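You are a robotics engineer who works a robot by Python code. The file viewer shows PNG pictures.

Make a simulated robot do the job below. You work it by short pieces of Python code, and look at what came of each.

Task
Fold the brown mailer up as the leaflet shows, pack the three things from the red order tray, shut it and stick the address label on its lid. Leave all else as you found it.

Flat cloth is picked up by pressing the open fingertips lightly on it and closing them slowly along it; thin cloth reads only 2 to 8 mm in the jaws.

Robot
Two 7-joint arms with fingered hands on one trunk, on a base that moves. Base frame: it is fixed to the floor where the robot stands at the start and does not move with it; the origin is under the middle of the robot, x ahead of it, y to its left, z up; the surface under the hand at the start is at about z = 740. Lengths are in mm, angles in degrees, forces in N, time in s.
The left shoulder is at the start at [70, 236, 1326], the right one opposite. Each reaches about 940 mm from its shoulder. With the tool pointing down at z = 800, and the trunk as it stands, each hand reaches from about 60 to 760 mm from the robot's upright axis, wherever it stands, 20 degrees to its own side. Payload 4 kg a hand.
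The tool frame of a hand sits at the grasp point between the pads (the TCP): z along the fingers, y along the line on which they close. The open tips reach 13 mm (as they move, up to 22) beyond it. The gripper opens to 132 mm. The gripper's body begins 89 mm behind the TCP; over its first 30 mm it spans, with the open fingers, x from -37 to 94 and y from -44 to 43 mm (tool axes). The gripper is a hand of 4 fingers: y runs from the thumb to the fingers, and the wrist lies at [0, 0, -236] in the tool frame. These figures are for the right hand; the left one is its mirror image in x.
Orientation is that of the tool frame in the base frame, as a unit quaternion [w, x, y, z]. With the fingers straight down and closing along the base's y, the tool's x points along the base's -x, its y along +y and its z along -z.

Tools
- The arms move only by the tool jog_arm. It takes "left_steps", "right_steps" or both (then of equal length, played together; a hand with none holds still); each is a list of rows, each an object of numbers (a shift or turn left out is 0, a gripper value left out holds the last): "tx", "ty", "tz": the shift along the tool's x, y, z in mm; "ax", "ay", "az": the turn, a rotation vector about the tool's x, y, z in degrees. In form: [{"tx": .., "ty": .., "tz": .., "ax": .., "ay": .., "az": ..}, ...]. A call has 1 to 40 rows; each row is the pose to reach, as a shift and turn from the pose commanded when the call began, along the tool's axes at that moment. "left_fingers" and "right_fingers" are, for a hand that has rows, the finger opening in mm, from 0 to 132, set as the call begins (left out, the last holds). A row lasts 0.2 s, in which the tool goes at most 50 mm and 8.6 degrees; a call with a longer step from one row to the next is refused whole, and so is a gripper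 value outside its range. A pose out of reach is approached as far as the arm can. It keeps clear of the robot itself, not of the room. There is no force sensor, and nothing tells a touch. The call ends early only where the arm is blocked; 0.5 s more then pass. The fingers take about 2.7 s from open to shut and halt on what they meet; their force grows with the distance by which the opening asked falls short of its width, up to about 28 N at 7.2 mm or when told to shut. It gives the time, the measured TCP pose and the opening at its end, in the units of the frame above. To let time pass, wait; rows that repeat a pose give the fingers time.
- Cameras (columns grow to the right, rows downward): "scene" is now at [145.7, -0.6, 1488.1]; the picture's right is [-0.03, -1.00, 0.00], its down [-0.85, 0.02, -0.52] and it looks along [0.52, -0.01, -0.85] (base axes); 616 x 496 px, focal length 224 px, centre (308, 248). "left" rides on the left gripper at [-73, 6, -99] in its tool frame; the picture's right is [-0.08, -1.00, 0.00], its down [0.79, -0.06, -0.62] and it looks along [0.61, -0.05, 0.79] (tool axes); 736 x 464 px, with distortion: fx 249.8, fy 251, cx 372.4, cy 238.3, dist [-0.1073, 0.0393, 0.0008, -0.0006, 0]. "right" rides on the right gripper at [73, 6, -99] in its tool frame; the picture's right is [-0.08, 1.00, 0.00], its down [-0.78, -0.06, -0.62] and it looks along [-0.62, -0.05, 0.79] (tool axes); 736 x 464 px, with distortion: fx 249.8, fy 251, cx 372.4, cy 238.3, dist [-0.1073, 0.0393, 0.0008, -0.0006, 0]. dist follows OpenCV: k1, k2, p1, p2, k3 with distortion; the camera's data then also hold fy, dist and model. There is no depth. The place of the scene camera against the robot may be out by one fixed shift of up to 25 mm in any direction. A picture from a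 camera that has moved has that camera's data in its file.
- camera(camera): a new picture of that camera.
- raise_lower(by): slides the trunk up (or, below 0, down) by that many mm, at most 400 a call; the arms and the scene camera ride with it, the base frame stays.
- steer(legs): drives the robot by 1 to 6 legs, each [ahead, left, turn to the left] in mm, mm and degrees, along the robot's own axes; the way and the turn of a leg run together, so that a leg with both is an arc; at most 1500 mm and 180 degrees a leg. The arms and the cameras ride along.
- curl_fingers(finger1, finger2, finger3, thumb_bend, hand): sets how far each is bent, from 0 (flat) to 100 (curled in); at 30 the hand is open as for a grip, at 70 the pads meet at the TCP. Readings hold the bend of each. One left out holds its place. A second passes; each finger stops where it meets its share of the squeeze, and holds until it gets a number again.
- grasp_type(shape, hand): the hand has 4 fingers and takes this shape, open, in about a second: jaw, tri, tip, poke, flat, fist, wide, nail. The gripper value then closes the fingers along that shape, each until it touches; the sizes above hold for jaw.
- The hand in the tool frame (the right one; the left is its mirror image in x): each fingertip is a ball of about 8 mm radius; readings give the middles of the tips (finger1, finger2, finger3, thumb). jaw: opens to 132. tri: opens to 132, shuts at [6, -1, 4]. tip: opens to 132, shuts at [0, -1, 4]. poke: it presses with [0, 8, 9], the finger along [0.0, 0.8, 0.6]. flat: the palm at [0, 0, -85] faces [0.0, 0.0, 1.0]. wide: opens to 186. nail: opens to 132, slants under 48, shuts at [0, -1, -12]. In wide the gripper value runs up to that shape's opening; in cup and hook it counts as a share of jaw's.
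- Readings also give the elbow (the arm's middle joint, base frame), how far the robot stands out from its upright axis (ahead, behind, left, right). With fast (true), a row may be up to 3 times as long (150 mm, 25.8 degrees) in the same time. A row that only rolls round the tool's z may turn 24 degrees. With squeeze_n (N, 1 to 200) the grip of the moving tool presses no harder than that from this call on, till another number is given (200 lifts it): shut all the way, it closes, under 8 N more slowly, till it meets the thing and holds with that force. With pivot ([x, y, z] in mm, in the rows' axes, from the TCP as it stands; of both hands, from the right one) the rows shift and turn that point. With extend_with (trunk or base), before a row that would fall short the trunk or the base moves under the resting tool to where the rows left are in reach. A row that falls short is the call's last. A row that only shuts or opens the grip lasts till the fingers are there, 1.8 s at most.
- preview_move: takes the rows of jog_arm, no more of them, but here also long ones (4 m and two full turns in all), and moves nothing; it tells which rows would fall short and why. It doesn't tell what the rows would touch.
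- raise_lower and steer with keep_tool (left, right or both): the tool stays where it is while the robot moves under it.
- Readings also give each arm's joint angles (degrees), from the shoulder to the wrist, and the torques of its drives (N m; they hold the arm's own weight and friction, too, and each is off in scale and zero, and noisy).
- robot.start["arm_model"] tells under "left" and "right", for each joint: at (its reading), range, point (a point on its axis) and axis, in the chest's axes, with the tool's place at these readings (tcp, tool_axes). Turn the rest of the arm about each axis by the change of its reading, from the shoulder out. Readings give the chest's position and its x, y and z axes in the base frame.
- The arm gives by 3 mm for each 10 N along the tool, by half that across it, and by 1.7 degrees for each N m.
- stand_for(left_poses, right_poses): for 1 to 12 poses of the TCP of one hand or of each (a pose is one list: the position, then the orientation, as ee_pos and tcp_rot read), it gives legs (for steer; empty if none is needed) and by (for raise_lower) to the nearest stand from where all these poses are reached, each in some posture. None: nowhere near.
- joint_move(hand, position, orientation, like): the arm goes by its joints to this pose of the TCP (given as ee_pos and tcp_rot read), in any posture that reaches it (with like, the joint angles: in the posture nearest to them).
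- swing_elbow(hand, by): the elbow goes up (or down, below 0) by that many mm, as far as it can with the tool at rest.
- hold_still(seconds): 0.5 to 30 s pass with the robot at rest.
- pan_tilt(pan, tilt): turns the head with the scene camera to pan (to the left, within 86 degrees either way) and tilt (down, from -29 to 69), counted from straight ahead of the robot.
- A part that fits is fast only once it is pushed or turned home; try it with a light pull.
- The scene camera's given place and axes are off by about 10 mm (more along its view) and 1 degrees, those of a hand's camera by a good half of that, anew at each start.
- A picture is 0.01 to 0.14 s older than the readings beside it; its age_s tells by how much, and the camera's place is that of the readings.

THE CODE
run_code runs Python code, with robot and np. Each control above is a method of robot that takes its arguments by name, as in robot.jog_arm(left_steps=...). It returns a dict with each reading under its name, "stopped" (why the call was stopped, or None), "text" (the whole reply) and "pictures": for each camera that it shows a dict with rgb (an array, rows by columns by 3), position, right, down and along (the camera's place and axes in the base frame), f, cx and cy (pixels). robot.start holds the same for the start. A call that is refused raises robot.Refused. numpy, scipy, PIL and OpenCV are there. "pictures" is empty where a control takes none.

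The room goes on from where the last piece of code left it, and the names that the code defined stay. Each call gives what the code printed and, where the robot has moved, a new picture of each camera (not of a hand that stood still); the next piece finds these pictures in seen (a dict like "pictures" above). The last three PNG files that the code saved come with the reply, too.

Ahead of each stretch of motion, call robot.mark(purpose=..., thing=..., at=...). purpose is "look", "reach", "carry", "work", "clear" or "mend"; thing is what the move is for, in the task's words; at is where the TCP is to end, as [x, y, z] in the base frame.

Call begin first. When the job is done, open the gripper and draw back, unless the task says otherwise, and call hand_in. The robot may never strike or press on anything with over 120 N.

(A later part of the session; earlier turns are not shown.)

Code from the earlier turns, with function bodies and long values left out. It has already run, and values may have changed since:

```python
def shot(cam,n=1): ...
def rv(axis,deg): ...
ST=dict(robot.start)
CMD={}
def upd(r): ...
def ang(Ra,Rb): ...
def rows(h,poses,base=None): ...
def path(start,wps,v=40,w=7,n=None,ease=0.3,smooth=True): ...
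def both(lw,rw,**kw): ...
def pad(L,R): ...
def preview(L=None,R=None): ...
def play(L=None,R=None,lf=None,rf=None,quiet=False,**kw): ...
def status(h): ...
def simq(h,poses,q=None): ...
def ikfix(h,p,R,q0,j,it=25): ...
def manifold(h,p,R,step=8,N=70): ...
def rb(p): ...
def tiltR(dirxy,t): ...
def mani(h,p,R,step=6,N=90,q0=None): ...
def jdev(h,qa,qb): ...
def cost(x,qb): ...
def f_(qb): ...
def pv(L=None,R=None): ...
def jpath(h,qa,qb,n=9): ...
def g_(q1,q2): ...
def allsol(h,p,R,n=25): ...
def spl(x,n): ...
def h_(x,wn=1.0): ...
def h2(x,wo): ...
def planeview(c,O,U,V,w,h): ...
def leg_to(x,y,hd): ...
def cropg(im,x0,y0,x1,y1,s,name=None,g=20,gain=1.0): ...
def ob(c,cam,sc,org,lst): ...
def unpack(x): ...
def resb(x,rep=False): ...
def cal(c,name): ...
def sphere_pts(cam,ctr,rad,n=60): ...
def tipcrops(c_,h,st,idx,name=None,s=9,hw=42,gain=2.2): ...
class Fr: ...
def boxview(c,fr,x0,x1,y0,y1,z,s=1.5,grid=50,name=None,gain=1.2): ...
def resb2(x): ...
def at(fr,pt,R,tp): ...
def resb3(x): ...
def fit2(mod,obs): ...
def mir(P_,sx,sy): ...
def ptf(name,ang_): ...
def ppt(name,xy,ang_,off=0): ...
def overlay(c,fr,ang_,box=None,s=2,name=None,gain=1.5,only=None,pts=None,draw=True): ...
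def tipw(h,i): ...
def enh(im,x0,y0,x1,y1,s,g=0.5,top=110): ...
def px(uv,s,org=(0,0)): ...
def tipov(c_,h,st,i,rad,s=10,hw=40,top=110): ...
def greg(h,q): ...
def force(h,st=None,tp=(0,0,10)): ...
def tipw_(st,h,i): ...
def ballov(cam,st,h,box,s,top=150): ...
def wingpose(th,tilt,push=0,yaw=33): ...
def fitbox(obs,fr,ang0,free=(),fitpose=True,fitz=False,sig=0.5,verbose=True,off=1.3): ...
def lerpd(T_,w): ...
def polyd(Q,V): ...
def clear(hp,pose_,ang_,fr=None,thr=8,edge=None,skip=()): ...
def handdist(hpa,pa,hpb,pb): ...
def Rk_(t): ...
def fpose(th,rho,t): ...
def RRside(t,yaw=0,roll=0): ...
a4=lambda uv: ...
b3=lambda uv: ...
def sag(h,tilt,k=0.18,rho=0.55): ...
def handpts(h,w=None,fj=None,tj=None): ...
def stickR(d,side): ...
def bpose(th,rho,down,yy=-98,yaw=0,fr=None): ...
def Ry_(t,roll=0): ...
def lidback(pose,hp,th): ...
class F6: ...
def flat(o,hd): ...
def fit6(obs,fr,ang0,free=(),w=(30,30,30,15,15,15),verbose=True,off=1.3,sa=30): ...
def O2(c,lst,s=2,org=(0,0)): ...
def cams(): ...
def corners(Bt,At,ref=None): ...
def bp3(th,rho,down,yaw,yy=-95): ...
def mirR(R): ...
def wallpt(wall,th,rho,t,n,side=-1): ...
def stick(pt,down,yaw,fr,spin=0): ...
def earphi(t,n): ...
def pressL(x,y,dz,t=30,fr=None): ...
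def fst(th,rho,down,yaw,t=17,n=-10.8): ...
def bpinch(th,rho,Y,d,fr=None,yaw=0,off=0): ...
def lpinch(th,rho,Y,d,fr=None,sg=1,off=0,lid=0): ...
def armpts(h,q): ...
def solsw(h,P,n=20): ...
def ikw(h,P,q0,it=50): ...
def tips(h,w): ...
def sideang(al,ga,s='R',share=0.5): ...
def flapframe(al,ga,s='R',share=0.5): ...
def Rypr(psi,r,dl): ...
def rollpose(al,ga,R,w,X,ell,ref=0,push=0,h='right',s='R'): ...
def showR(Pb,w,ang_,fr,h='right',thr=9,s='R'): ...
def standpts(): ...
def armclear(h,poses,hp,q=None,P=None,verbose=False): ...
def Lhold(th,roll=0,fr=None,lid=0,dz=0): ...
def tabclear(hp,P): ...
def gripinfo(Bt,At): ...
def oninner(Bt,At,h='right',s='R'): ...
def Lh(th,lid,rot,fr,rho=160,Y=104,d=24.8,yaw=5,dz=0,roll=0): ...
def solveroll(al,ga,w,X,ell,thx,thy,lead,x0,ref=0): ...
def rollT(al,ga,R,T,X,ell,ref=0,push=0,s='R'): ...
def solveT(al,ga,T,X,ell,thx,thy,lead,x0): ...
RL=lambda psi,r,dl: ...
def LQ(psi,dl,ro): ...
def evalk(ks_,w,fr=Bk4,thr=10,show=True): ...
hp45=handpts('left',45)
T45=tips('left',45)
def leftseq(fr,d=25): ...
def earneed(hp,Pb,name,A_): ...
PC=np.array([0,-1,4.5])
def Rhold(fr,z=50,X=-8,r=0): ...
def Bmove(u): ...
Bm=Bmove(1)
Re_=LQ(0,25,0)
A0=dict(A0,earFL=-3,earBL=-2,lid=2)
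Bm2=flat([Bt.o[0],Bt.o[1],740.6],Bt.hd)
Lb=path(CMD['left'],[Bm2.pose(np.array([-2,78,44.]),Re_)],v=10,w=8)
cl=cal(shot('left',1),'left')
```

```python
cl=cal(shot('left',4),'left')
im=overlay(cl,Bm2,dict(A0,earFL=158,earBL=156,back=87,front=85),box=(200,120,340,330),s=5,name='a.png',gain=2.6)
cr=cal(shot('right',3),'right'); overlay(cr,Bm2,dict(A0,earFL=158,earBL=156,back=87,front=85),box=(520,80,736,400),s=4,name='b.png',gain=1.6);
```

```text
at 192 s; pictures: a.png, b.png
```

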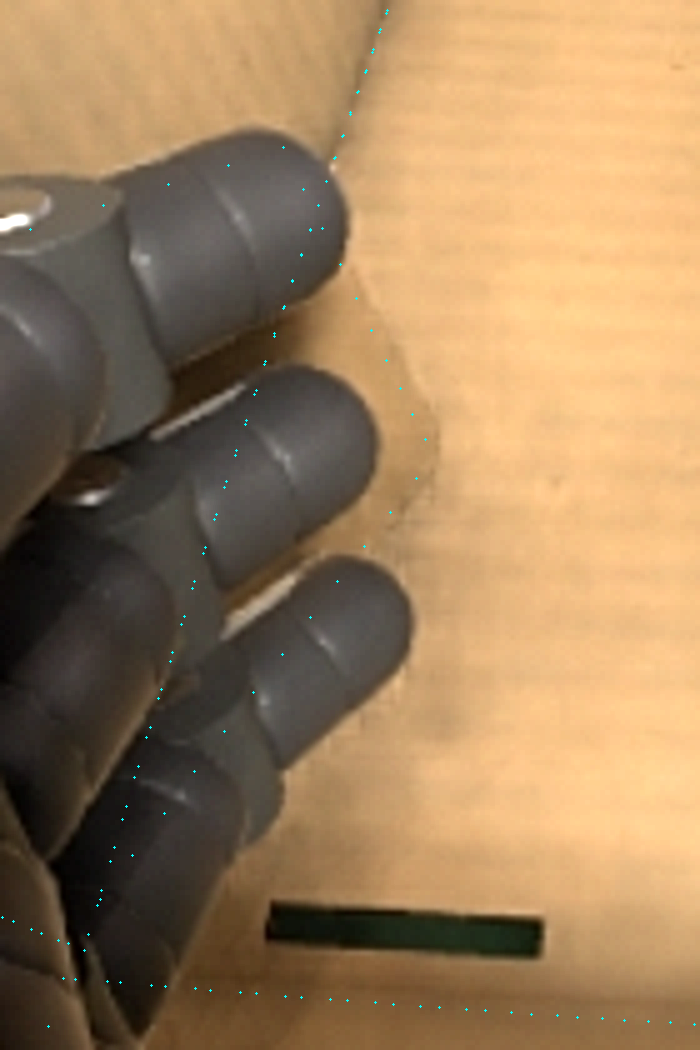

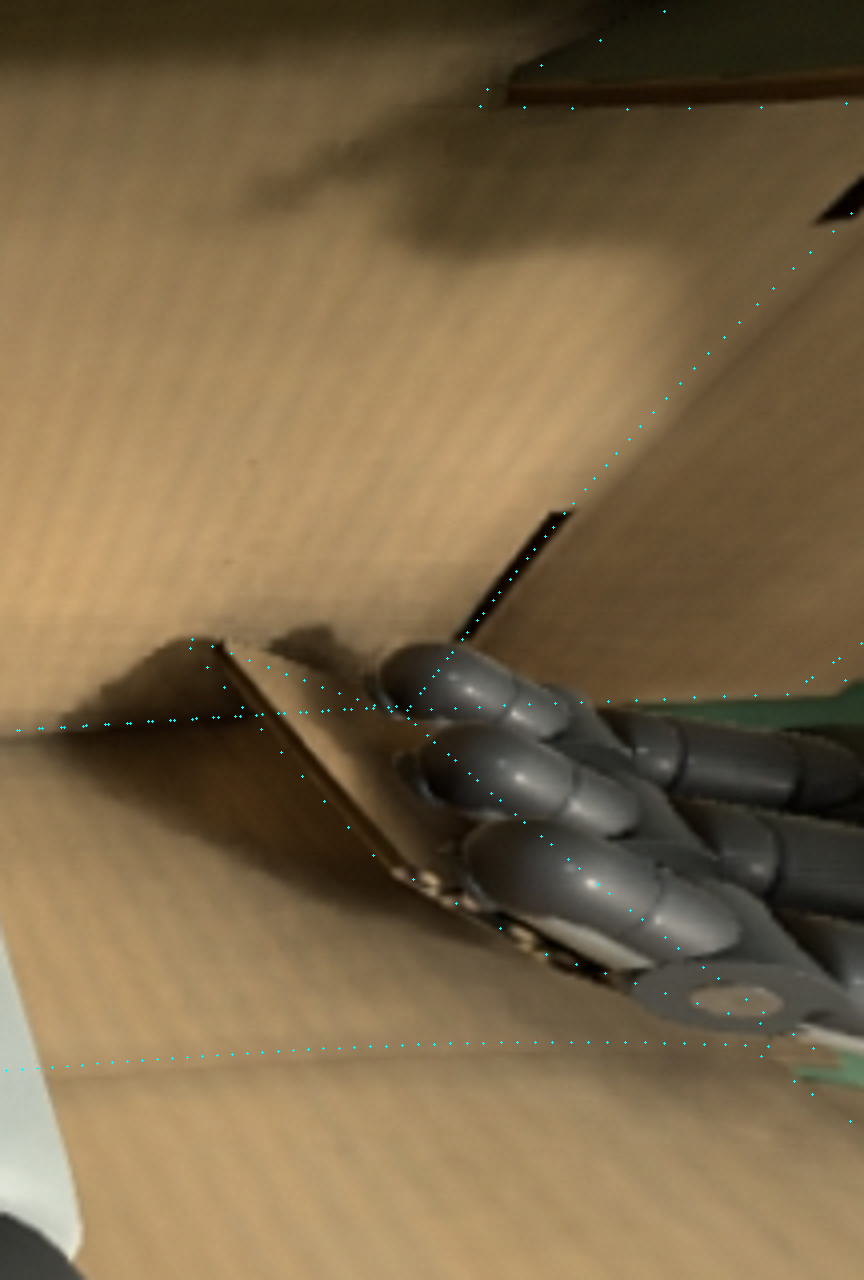

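```python
L1=path(CMD['left'],[Bm2.pose(np.array([-1,69,42.5]),Re_)],n=2)
L2=path(L1[-1],[Bm2.pose(np.array([-2,125,44.]),Re_),Bm2.pose(np.array([-6,175,50.]),Re_)],v=[16,24],w=8)
print(len(L2))
r=play(L1+L2)
cl=cal(shot('left',2),'left'); overlay(cl,Bm2,dict(A0,earFL=82,earBL=82,back=88,front=85),box=(200,0,600,300),s=4,name='a.png',gain=1.5);
```

```text
7
left pos [ 446.7 -300.7  792.4] err [-0.8  0.4  1.8] rot err [-0.3  0.3  0.2] w 85.0 q [ 29.  50. -70.  81. -34.  35. 106.]
at 194 s; pictures: scene, left, a.png
```

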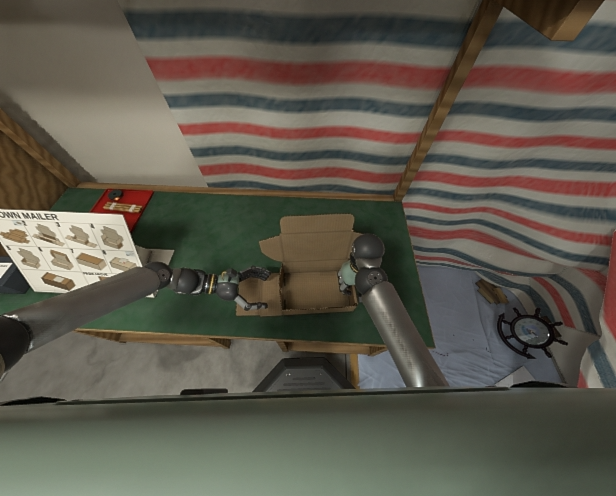

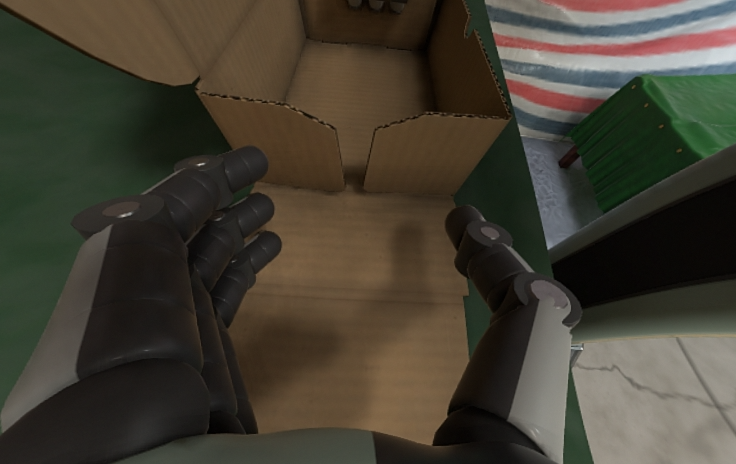

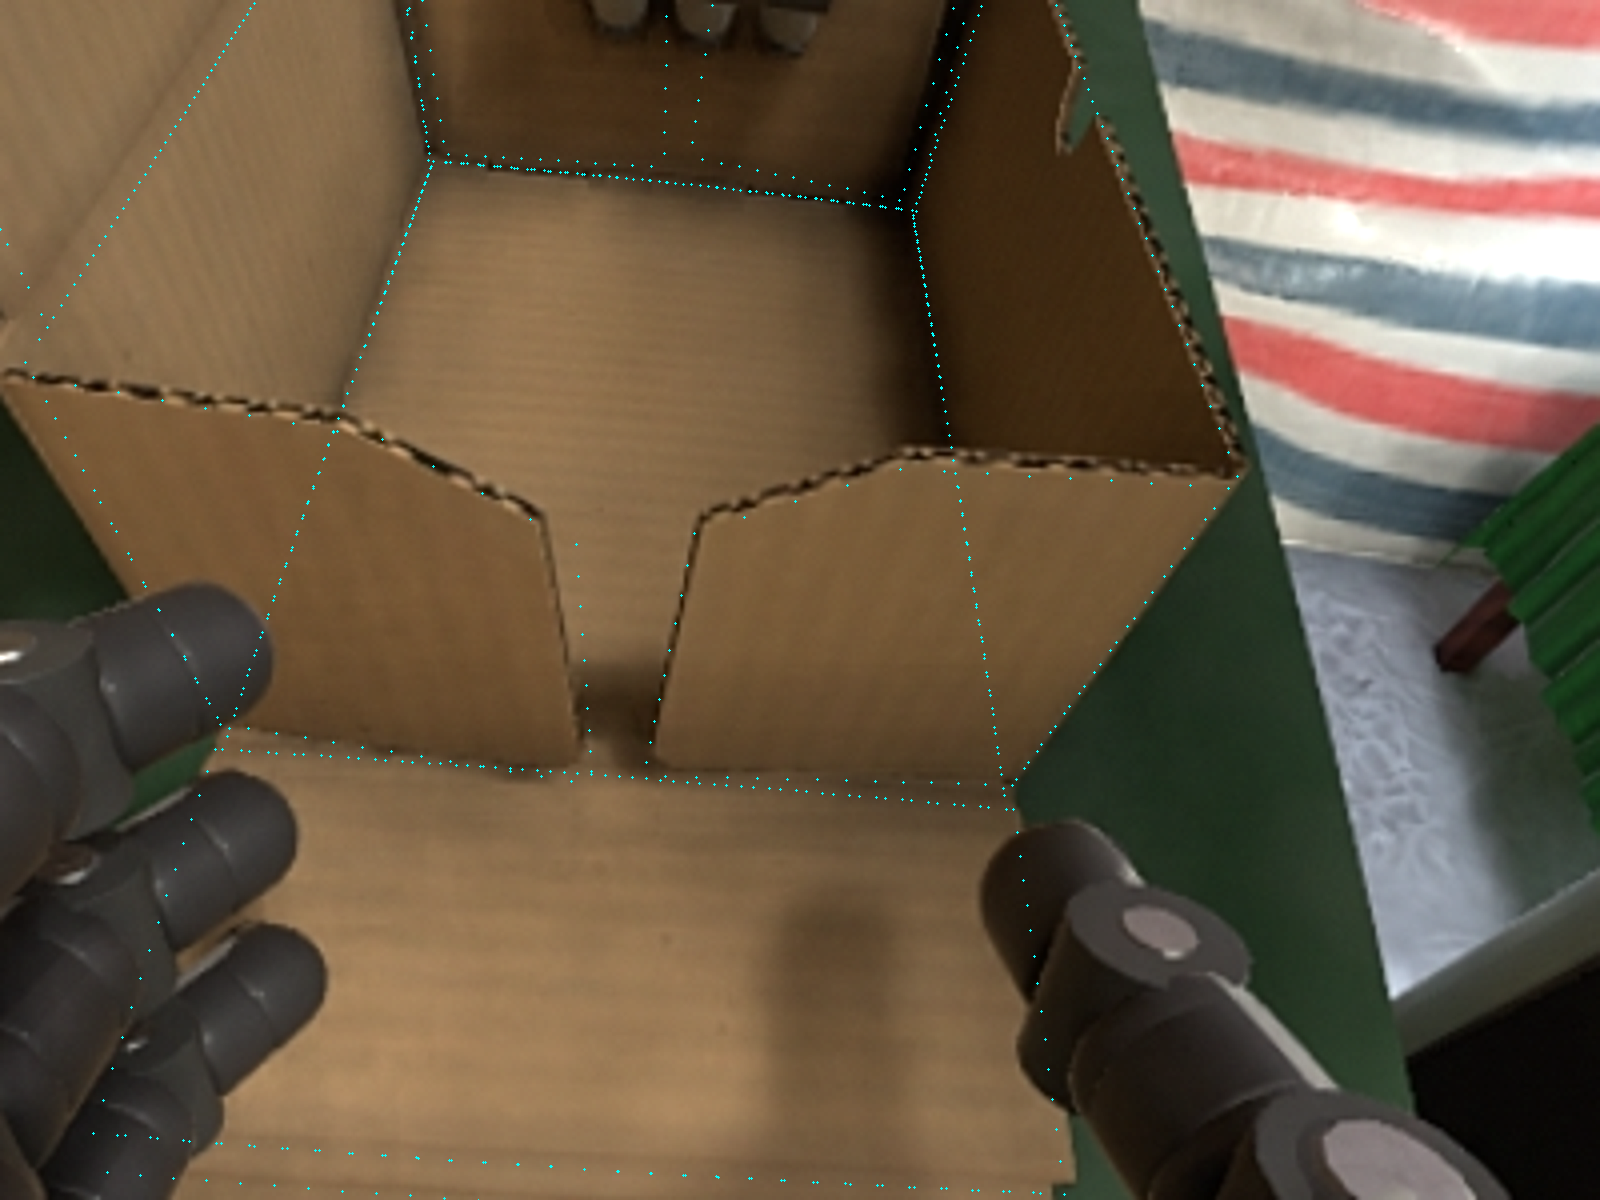

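```python
obs=O2(cl,[('earBL',(134.4,188),(541,517),0),('earBL',(147,163),(343,418),0),('earBL',(150,115),(6,374),0),('earFL',(-134.4,188),(702,518),0),('earFL',(-147,163),(903,452),0),('earFL',(-150,115),(1243,468),0),('earBL',(84,188),(582,760),0),('earFL',(-84,188),(652,757),0),('sideL',(-78,194.3),(1075,1180))],4,(200,0))
cr=cal(shot('right',2),'right'); cs=cal(shot('scene',2),'scene')
Bt,At=fit6(obs,Bm2,dict(A0,earFL=82,earBL=82,back=86,front=85),free=('front','back','earFL','earBL'),w=(3,3,1,.3,.3,1))
A1=dict(At,lid=-1)
Bm3=flat([Bt.o[0],Bt.o[1],740.6],Bt.hd); print(Bm2.inv(Bm3.p([0,240,0])))
def Btl(a,fr=None): return (fr or Bm3).moved(r=(a,0,0),piv=(0,-119.6,0))
Hrel=Bm3.ipose(CMD['right']); print(Hrel[0])
Ri=LQ(-8,15,-52); ins=at(Bm3,[-38,240,52],Ri,T45[0]); pre_=at(Bm3,[-42,292,55],Ri,T45[0])
La=path(CMD['left'],[at(Bm3,[0,245,78],LQ(-4,21,-22),T45[0]),pre_],v=[26,22],w=8.2); Li=path(pre_,[ins],v=16)
n0=len(La); print(n0,len(Li))
tl=[0]*(n0-2)+[1.2,4.5,9,12.5,13.5]; Lall=La+[pre_]*0+path(pre_,[at(Bm3,[-41,286,54],Ri,T45[0]),ins],n=7,ease=0.8); tl+= [13.5]*(len(Lall)-len(tl))
Rall=[Btl(a).pose(*Hrel) for a in tl]
for a,P_ in zip(tl,Lall): print(a,Bm3.inv(P_[0]+P_[1]@T45[0]).round(0),tabclear(hp45,P_)[0],clear(hp45,P_,A1,Btl(a),thr=16).split('table')[0])
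print(pv(Lall,Rall),simq('left',Lall),simq('right',Rall),armclear('left',Lall,hp45)[0])
```

```text
shift [-0.5, -1.3, 0.4, 0.2, 0.9, 0.0] {'front': 84.1, 'back': 84.9, 'earFL': 80.9, 'earBL': 80.1} 
res [0.6, 0.5, -0.7, -0.1, -0.2, -0.3, -0.2, 0.3, 1.5, 0.1, -1.5, 0.1, 1.2, -0.2, -0.3, -0.5, 0.0, 0.1]
[ -0.5 238.7   0. ]
[  -5.4 -110.2   54.5]
9 4
0 [ 21. 181.  73.] 23.1 
0 [ 15. 203.  77.] 27.3 
0 [  8. 224.  79.] 30.3 
0 [  1. 243.  78.] 30.6 
0 [ -7. 258.  74.] 28.0 
0 [-16. 271.  70.] 24.2 
0 [-25. 281.  65.] 20.7 
1.2 [-34. 288.  60.] 17.4 
4.5 [-42. 292.  55.] 14.3 innerL:f2.0tip 14+, 
9 [-41. 288.  54.] 13.6 innerL:f1.0tip 12-, 
12.5 [-40. 281.  54.] 12.9 innerL:th.0tip 13+, 
13.5 [-39. 271.  53.] 12.3 innerL:th.0tip 12-, 
13.5 [-38. 261.  52.] 11.8 innerL:th.0tip 11-, 
13.5 [-38. 251.  52.] 11.4 innerL:th.0tip 10-, 
13.5 [-38. 244.  52.] 11.3 innerL:th.0tip 10+, 
13.5 [-38. 240.  52.] 11.3 innerL:th.0tip 10+, 
every row is in reach (array([ -5.,  47., -27.,  80., -57.,  38., 136.]), 27) (array([  -5.,   -9.,    2.,  106.,   20., -102., -115.]), 13) (98, 'wrist', 4)
at 194 s; pictures: scene
```

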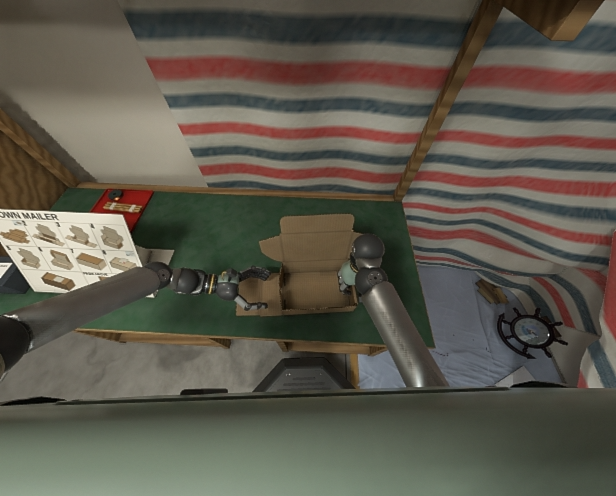

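```python
pre_=at(Bm3,[-42,296,54],Ri,T45[0])
La=path(CMD['left'],[at(Bm3,[0,250,78],LQ(-4,21,-22),T45[0]),pre_],v=[26,22],w=8.2); n0=len(La)
Lall=La+path(pre_,[at(Bm3,[-41,290,54],Ri,T45[0])],n=3)
tl=[0]*(n0-2)+[1.2,4.5,8.5,12,13.5]; Hrel=Bm.ipose(CMD['right']); Rall=[Btl(a,Bm).pose(Hrel[0]-[0,0,0.1*a],Hrel[1]) for a in tl]
print(len(Lall),len(Rall))
robot.mark(purpose='reach',thing='brown mailer: left side flap (box tipped to get under it)',at=[float(x) for x in ins[0]])
r=play(Lall,Rall,lf=45); print(ST['left_fingertips'],ST['right_fingertips'],Bm.R.T@force('right')[0])
cl=cal(shot('left',2),'left'); cr=cal(shot('right',2),'right')
overlay(cl,Btl(13.5),A1,name='a.png',gain=1.5); overlay(cr,Btl(13.5),A1,name='b.png',gain=1.5);
```

```text
12 12
left pos [ 401.  -175.6  808.4] err [0.6 1.7 2.7] rot err [-0.   0.4 -0.1] w 44.8 q [  3.  60. -50.  81. -34.  52. 149.]
right pos [ 383.8 -592.8  793.2] err [ 0.2  0.5 -0.4] rot err [-0.2 -0.   0. ] w 6.8 q [  -5.  -10.    3.  106.   19. -102. -115.]
[[-22.9, 29.7, 5.8], [0.5, 30.3, 5.3], [23.2, 29.7, 4.7], [-0.1, -32.7, 4.8]] [[22.0, 9.1, 4.6], [0.7, 9.0, 5.6], [-23.7, 8.3, 4.7], [0.0, -11.6, 2.0]] [ 1.1  3.9 -0.4]
at 197 s; pictures: scene, right, left, a.png, b.png
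```

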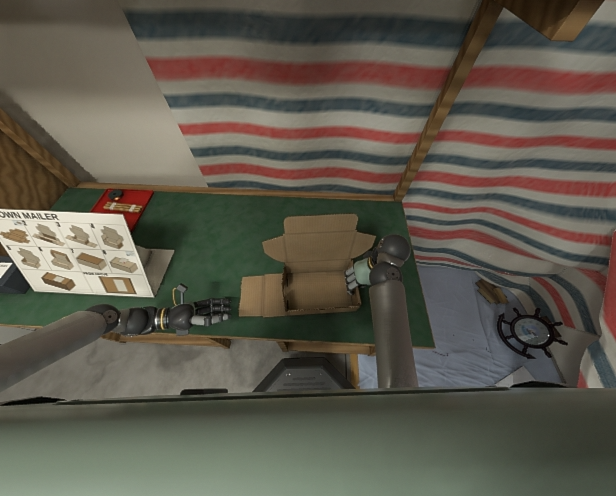

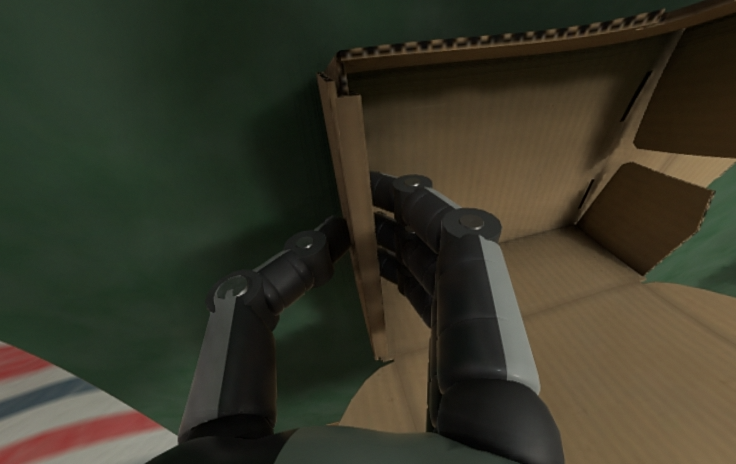

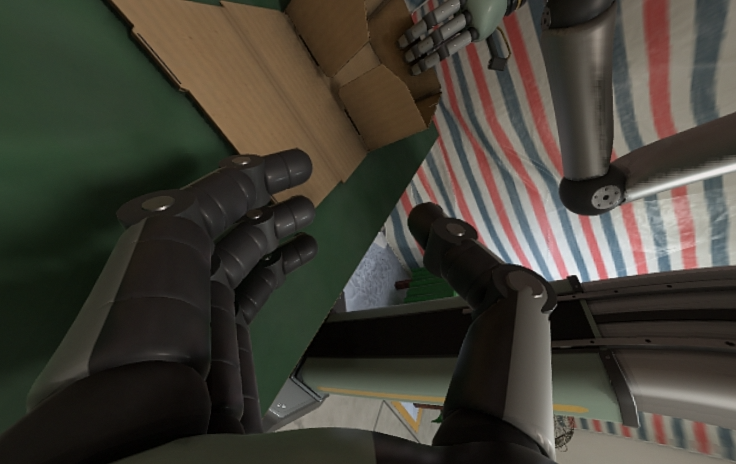

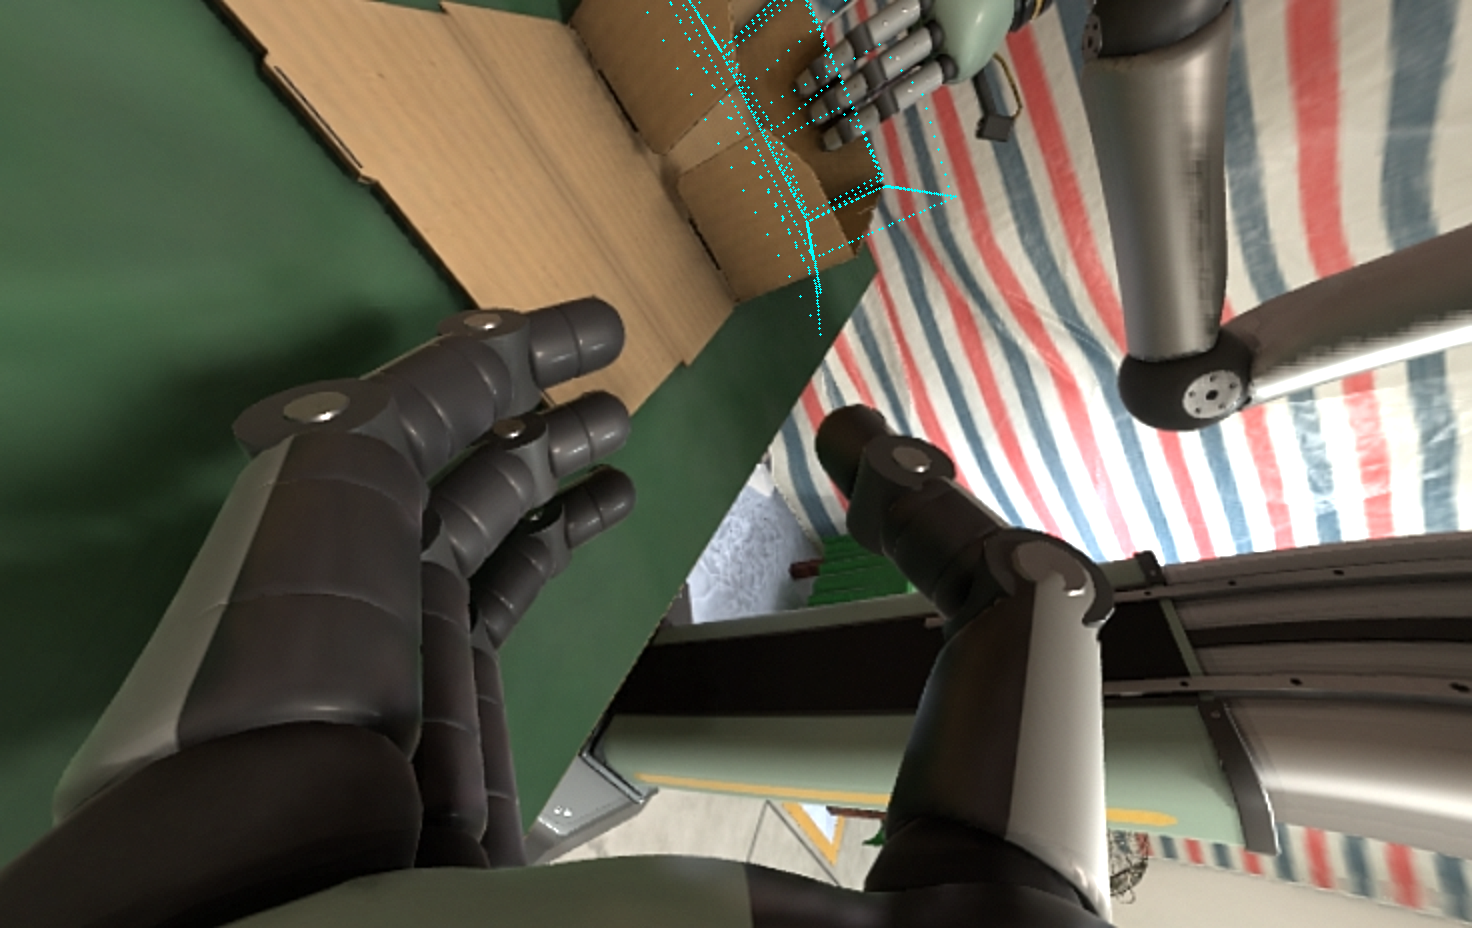

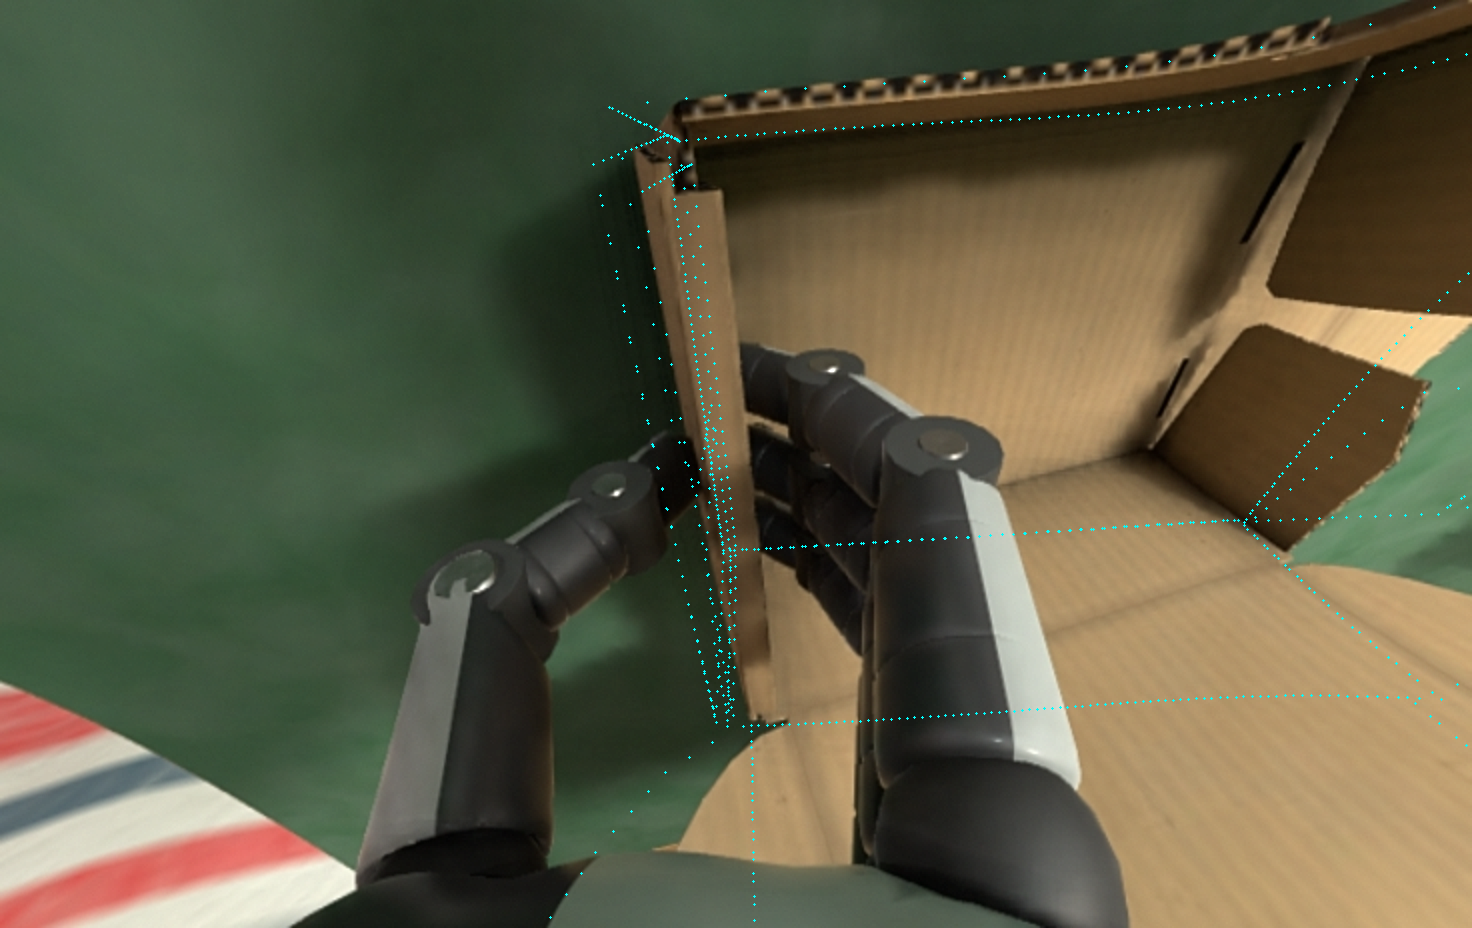

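```python
obs=O2(cl,[('innerL',(56.6,273.7),(268,52)),('sideL',(78,194.3),(441,5)),('sideL',(-78,194.3),(686,365)),('base',(56.6,112),(599,70)),('base',(24.7,112),(636,130)),('base',(-24.7,112),(690,215)),('base',(-56.6,112),(721,268))])
obs+=O2(cr,[('base',(-56.6,112),(1300,143)),('base',(-24.7,112),(1244,242)),('base',(24.7,112),(1186,360)),('base',(56.6,112),(1161,415)),('front',(-152,-115),(680,108),0),('earBL',(134.4,188),(1428,383),0),('spineR',(-74,-200.3),(720,190),-1.3)])
cs=cal(shot('scene',2),'scene')
Bt,At=fit6(obs,Bm3.moved(t=(0,-10,0)),A1,free=('front','back','sideL','earBL'),w=(30,30,3,5,1,10))
print(Bm.inv(Bt.p([0,-115,0])),Bm.inv(Bt.p([0,270,0])))
overlay(cl,Bt,At,name='a.png',gain=1.5); overlay(cs,Bt,At,box=(200,180,420,350),s=6,name='c.png',gain=1.2)
Hn=CMD['right']; cpt=Bm.inv(Hn[0]+Hn[1]@PC); print('pinch',cpt)
def Rtip(a,sink,extra=0):
    piv=np.array([0,cpt[1]-4.8,0]); Rr=rv((1,0,0),a); c=piv+Rr@(cpt-piv)-[0,0,sink]; R=rv((1,0,0),a+extra)@Bm.ipose(Hn)[1]
    return Bm.pose(c-R@PC,R)
Rt=[Rtip(0,3),Rtip(1.5,5,1),Rtip(5,5,2),Rtip(9,5,2),Rtip(12.5,5,2),Rtip(14,5,2)]
print(pv(None,Rt),simq('right',Rt),[Bm.inv(P_[0]+P_[1]@PC).round(1).tolist() for P_ in Rt])
```

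```text
shift [-1.0, 3.6, 0.5, 0.2, -0.2, 1.1] {'front': 84.1, 'back': 84.6, 'sideL': 1.1, 'earBL': 82.8} 
res [-0.9, 0.3, 2.5, -2.0, 2.7, 1.8, 0.6, 0.8, 0.9, 2.2, 0.0, 3.4, -0.2, 2.6, 0.2, 0.5, -0.4, 1.5, 0.2, -0.1, -1.3, 1.9, 2.0, -0.1, 0.0, -0.0, -1.9, 0.2]
[  -1.7 -125.     0.1] [ -2.1 260.    1.6]
pinch [  -8.  -126.3   48.4]
every row is in reach (array([   4.,  -20.,   26.,   99.,   21., -108., -137.]), 3) [[-8.0, -126.3, 45.4], [-8.0, -127.6, 43.5], [-8.0, -130.5, 43.7], [-8.0, -133.9, 43.6], [-8.0, -136.9, 43.3], [-8.0, -138.1, 43.1]]
at 197 s; pictures: scene, a.png, c.png
```

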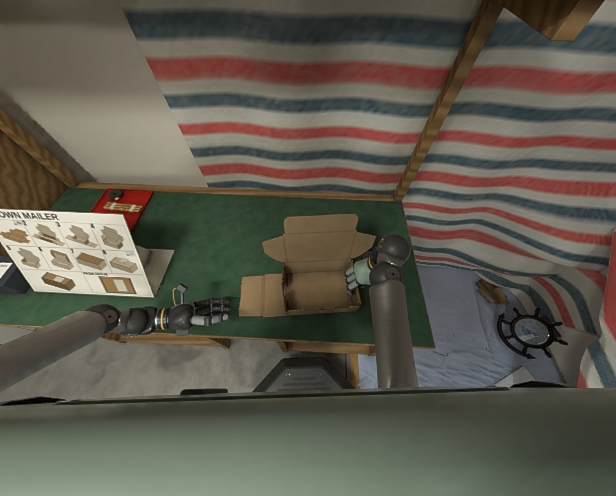

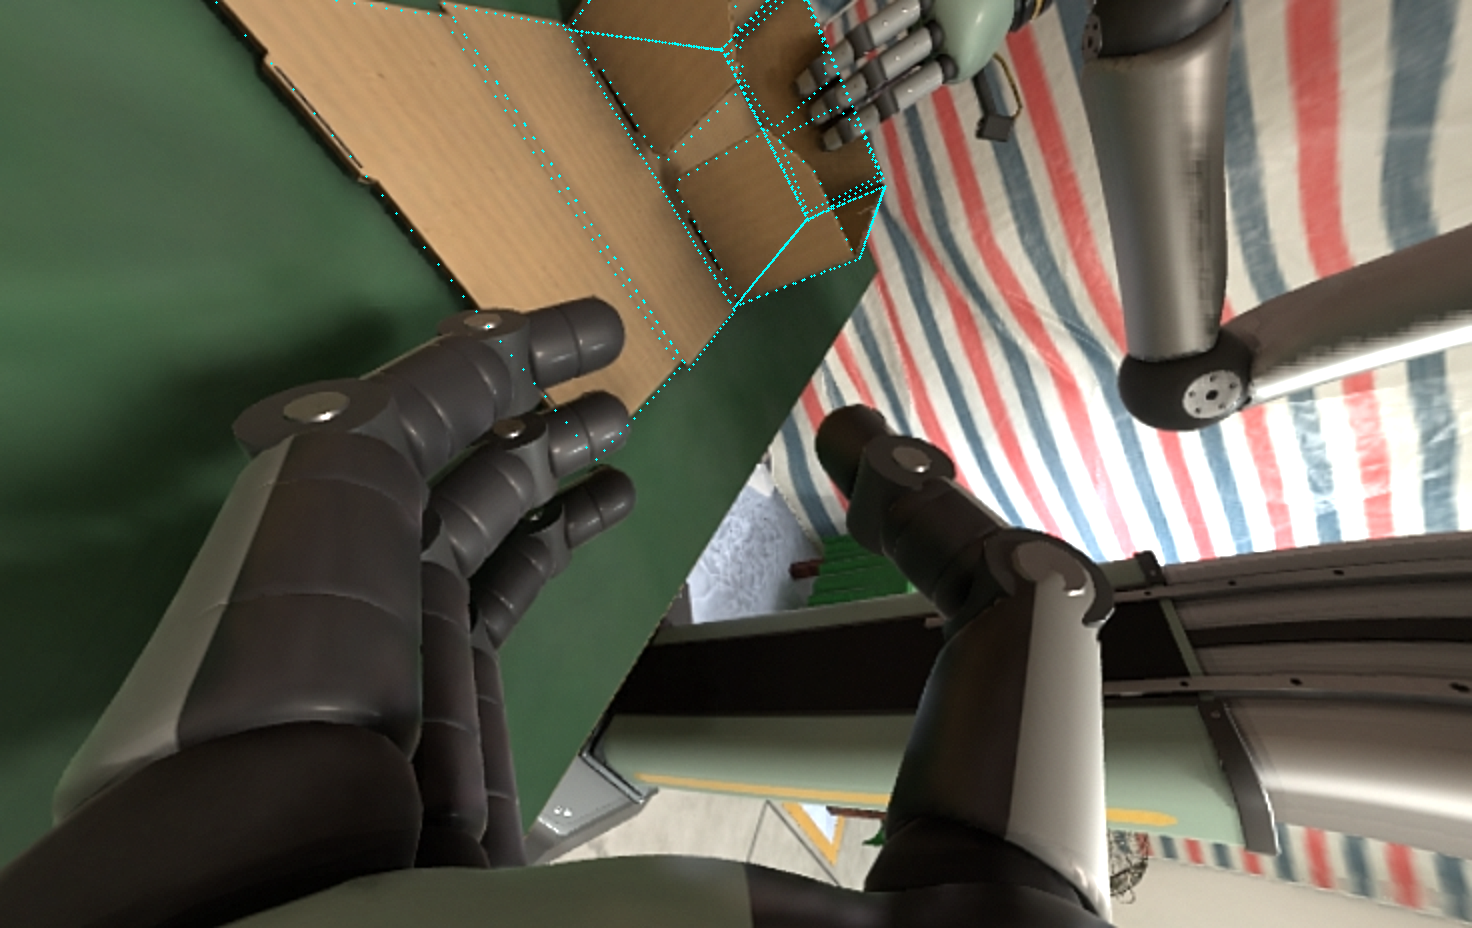

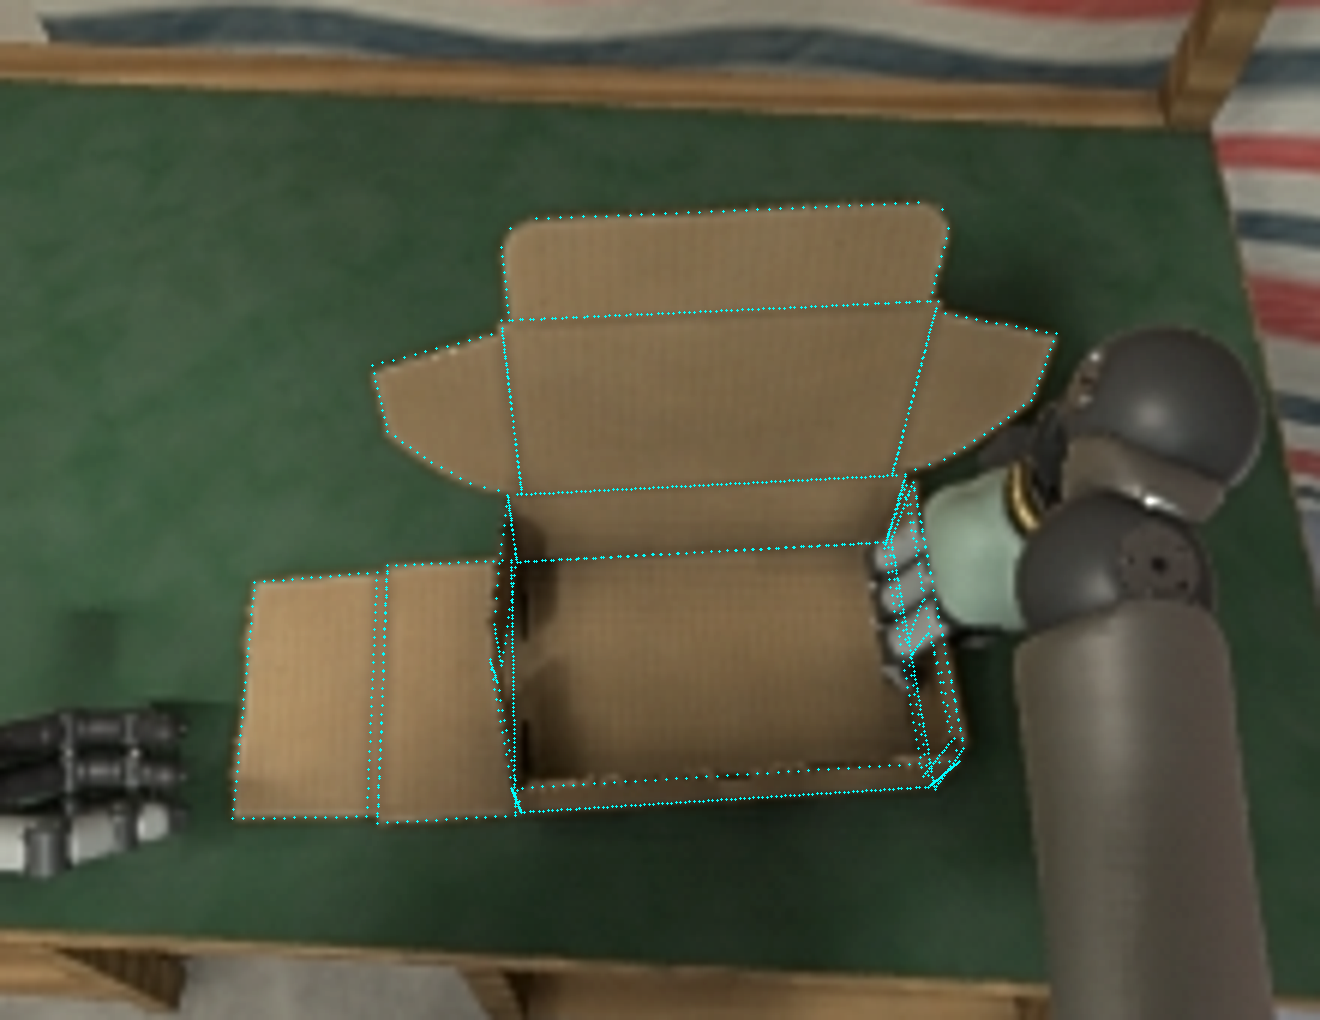

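```python
Bn1=flat([Bt.o[0],Bt.o[1],740.6],Bt.hd); A1=dict(At)
Rt=[Rtip(0,3),Rtip(1,5.5),Rtip(4.5,5.5),Rtip(9,5.5),Rtip(13,5.5),Rtip(15,5.5,-1)]
robot.mark(purpose='mend',thing='brown mailer: tip it to lift the left side flap',at=[float(x) for x in Rt[-1][0]])
r=play(None,Rt); print(ST['right_fingertips'],Bm.R.T@force('right')[0])
cl=cal(shot('left',2),'left'); cr=cal(shot('right',2),'right')
overlay(cl,Btl(13.5,Bn1),A1,name='a.png',gain=1.5); overlay(cr,Btl(13.5,Bn1),A1,name='b.png',gain=1.5);
```

```text
right pos [ 380.6 -607.2  792.2] err [-0.3 -0.4  4.6] rot err [ 0.  -0.2  0.1] w 7.5 q [   2.   -9.   10.   98.   54. -112. -154.]
[[22.0, 9.1, 4.6], [0.7, 9.0, 5.6], [-23.7, 8.3, 4.7], [0.5, -11.4, 2.1]] [0.7 3.2 5.9]
at 199 s; pictures: scene, right, a.png, b.png
```

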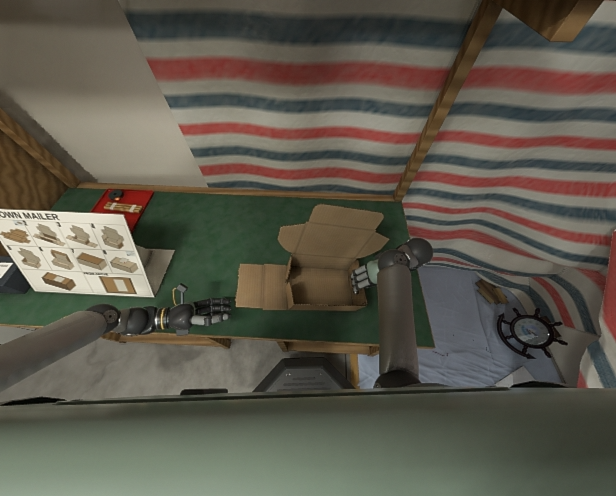

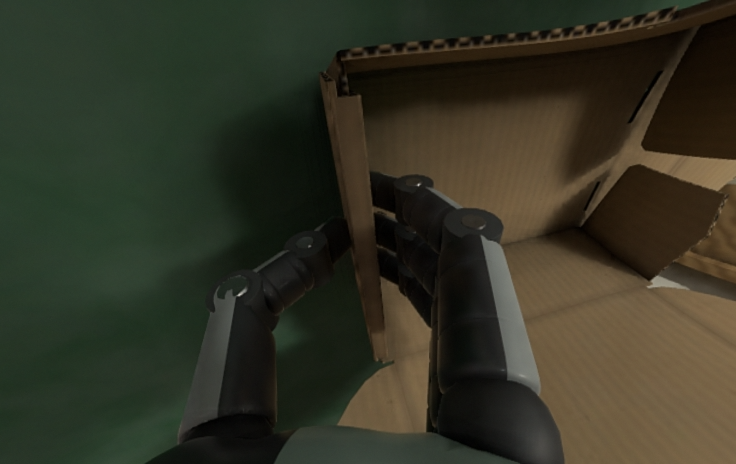

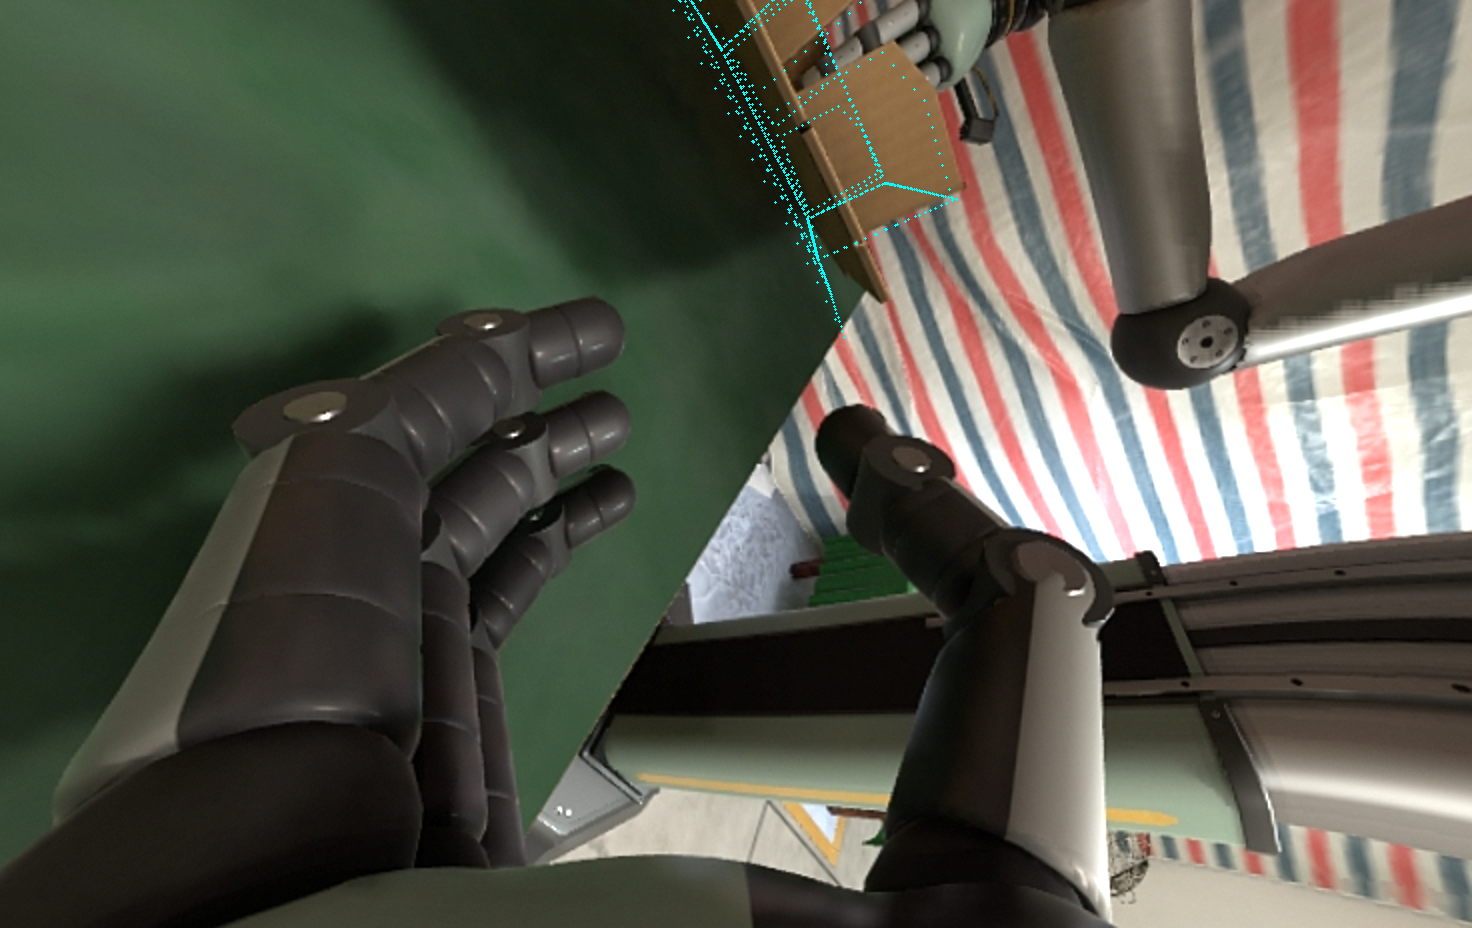

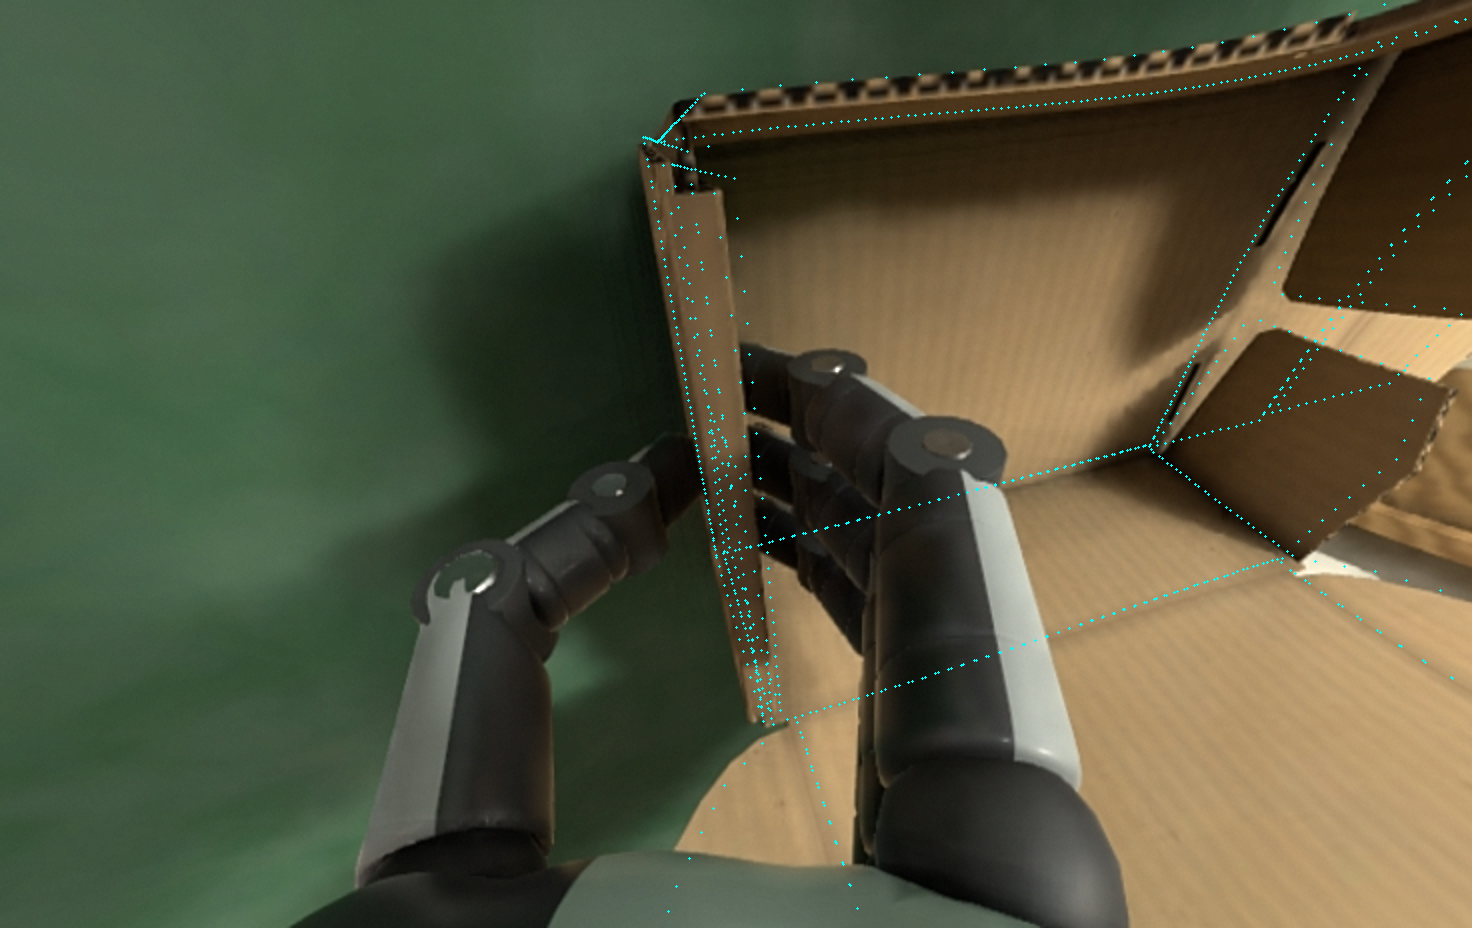

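```python
ins=at(Bn1,[-38,243,51],Ri,T45[0])
Li=path(CMD['left'],[ins],n=4)+[ins]*2+path(ins,[at(Bn1,[-38,245,52],LQ(-8,17,-42),T45[0])],n=4)
Ru=[CMD['right']]*2+[Rtip(a,6,e) for a,e in ((14,-2),(11.5,-6),(8.5,-10),(5.5,-15),(3,-20),(1,-24),(-0.5,-26),(-1,-26))]
print(len(Li),len(Ru),pv(Li,Ru),simq('right',Ru),[clear(hp45,P_,A1,Btl(15,Bn1),thr=12) for P_ in Li[:4]])
robot.mark(purpose='work',thing='brown mailer: raise the left side wall',at=[float(x) for x in Li[-1][0]])
r=play(Li,Ru); print(ST['right_fingertips'],Bm.R.T@force('right')[0],Bm.R.T@force('left')[0],ST['left_fingertips'])
cl=cal(shot('left',2),'left'); cr=cal(shot('right',2),'right'); A2=dict(A1,sideL=24)
overlay(cl,Bn1,A2,name='a.png',gain=1.5); overlay(cr,Bn1,A2,name='b.png',gain=1.5);
```

```text
10 10 every row is in reach (array([   5.,   16.,  -38.,  101.,   21., -104.,  -77.]), 6) ['table:wrist -50', 'table:wrist -49', 'table:wrist -49', 'table:wrist -48']
left pos [ 385.4 -225.   799.7] err [-0.   1.8  2.2] rot err [-0.2  0.4 -0. ] w 44.9 q [  2.  58. -51.  88. -28.  42. 143.]
right pos [ 384.7 -590.4  791.8] err [0.5 0.  4.7] rot err [-0.  -0.2  0.1] w 7.5 q [  12.   21.  -52.  101.   49. -108.  -92.]
[[23.5, 5.4, 2.4], [-0.3, 5.1, 2.7], [-23.4, 5.6, 3.1], [-0.4, -15.7, 3.8]] [0.8 0.5 9.3] [ 1.9 -1.5 -4.1] [[-23.7, 31.4, 4.6], [0.5, 30.3, 5.3], [23.2, 29.7, 4.7], [-0.1, -32.7, 4.8]]
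at 201 s; pictures: scene, right, left, a.png, b.png
```

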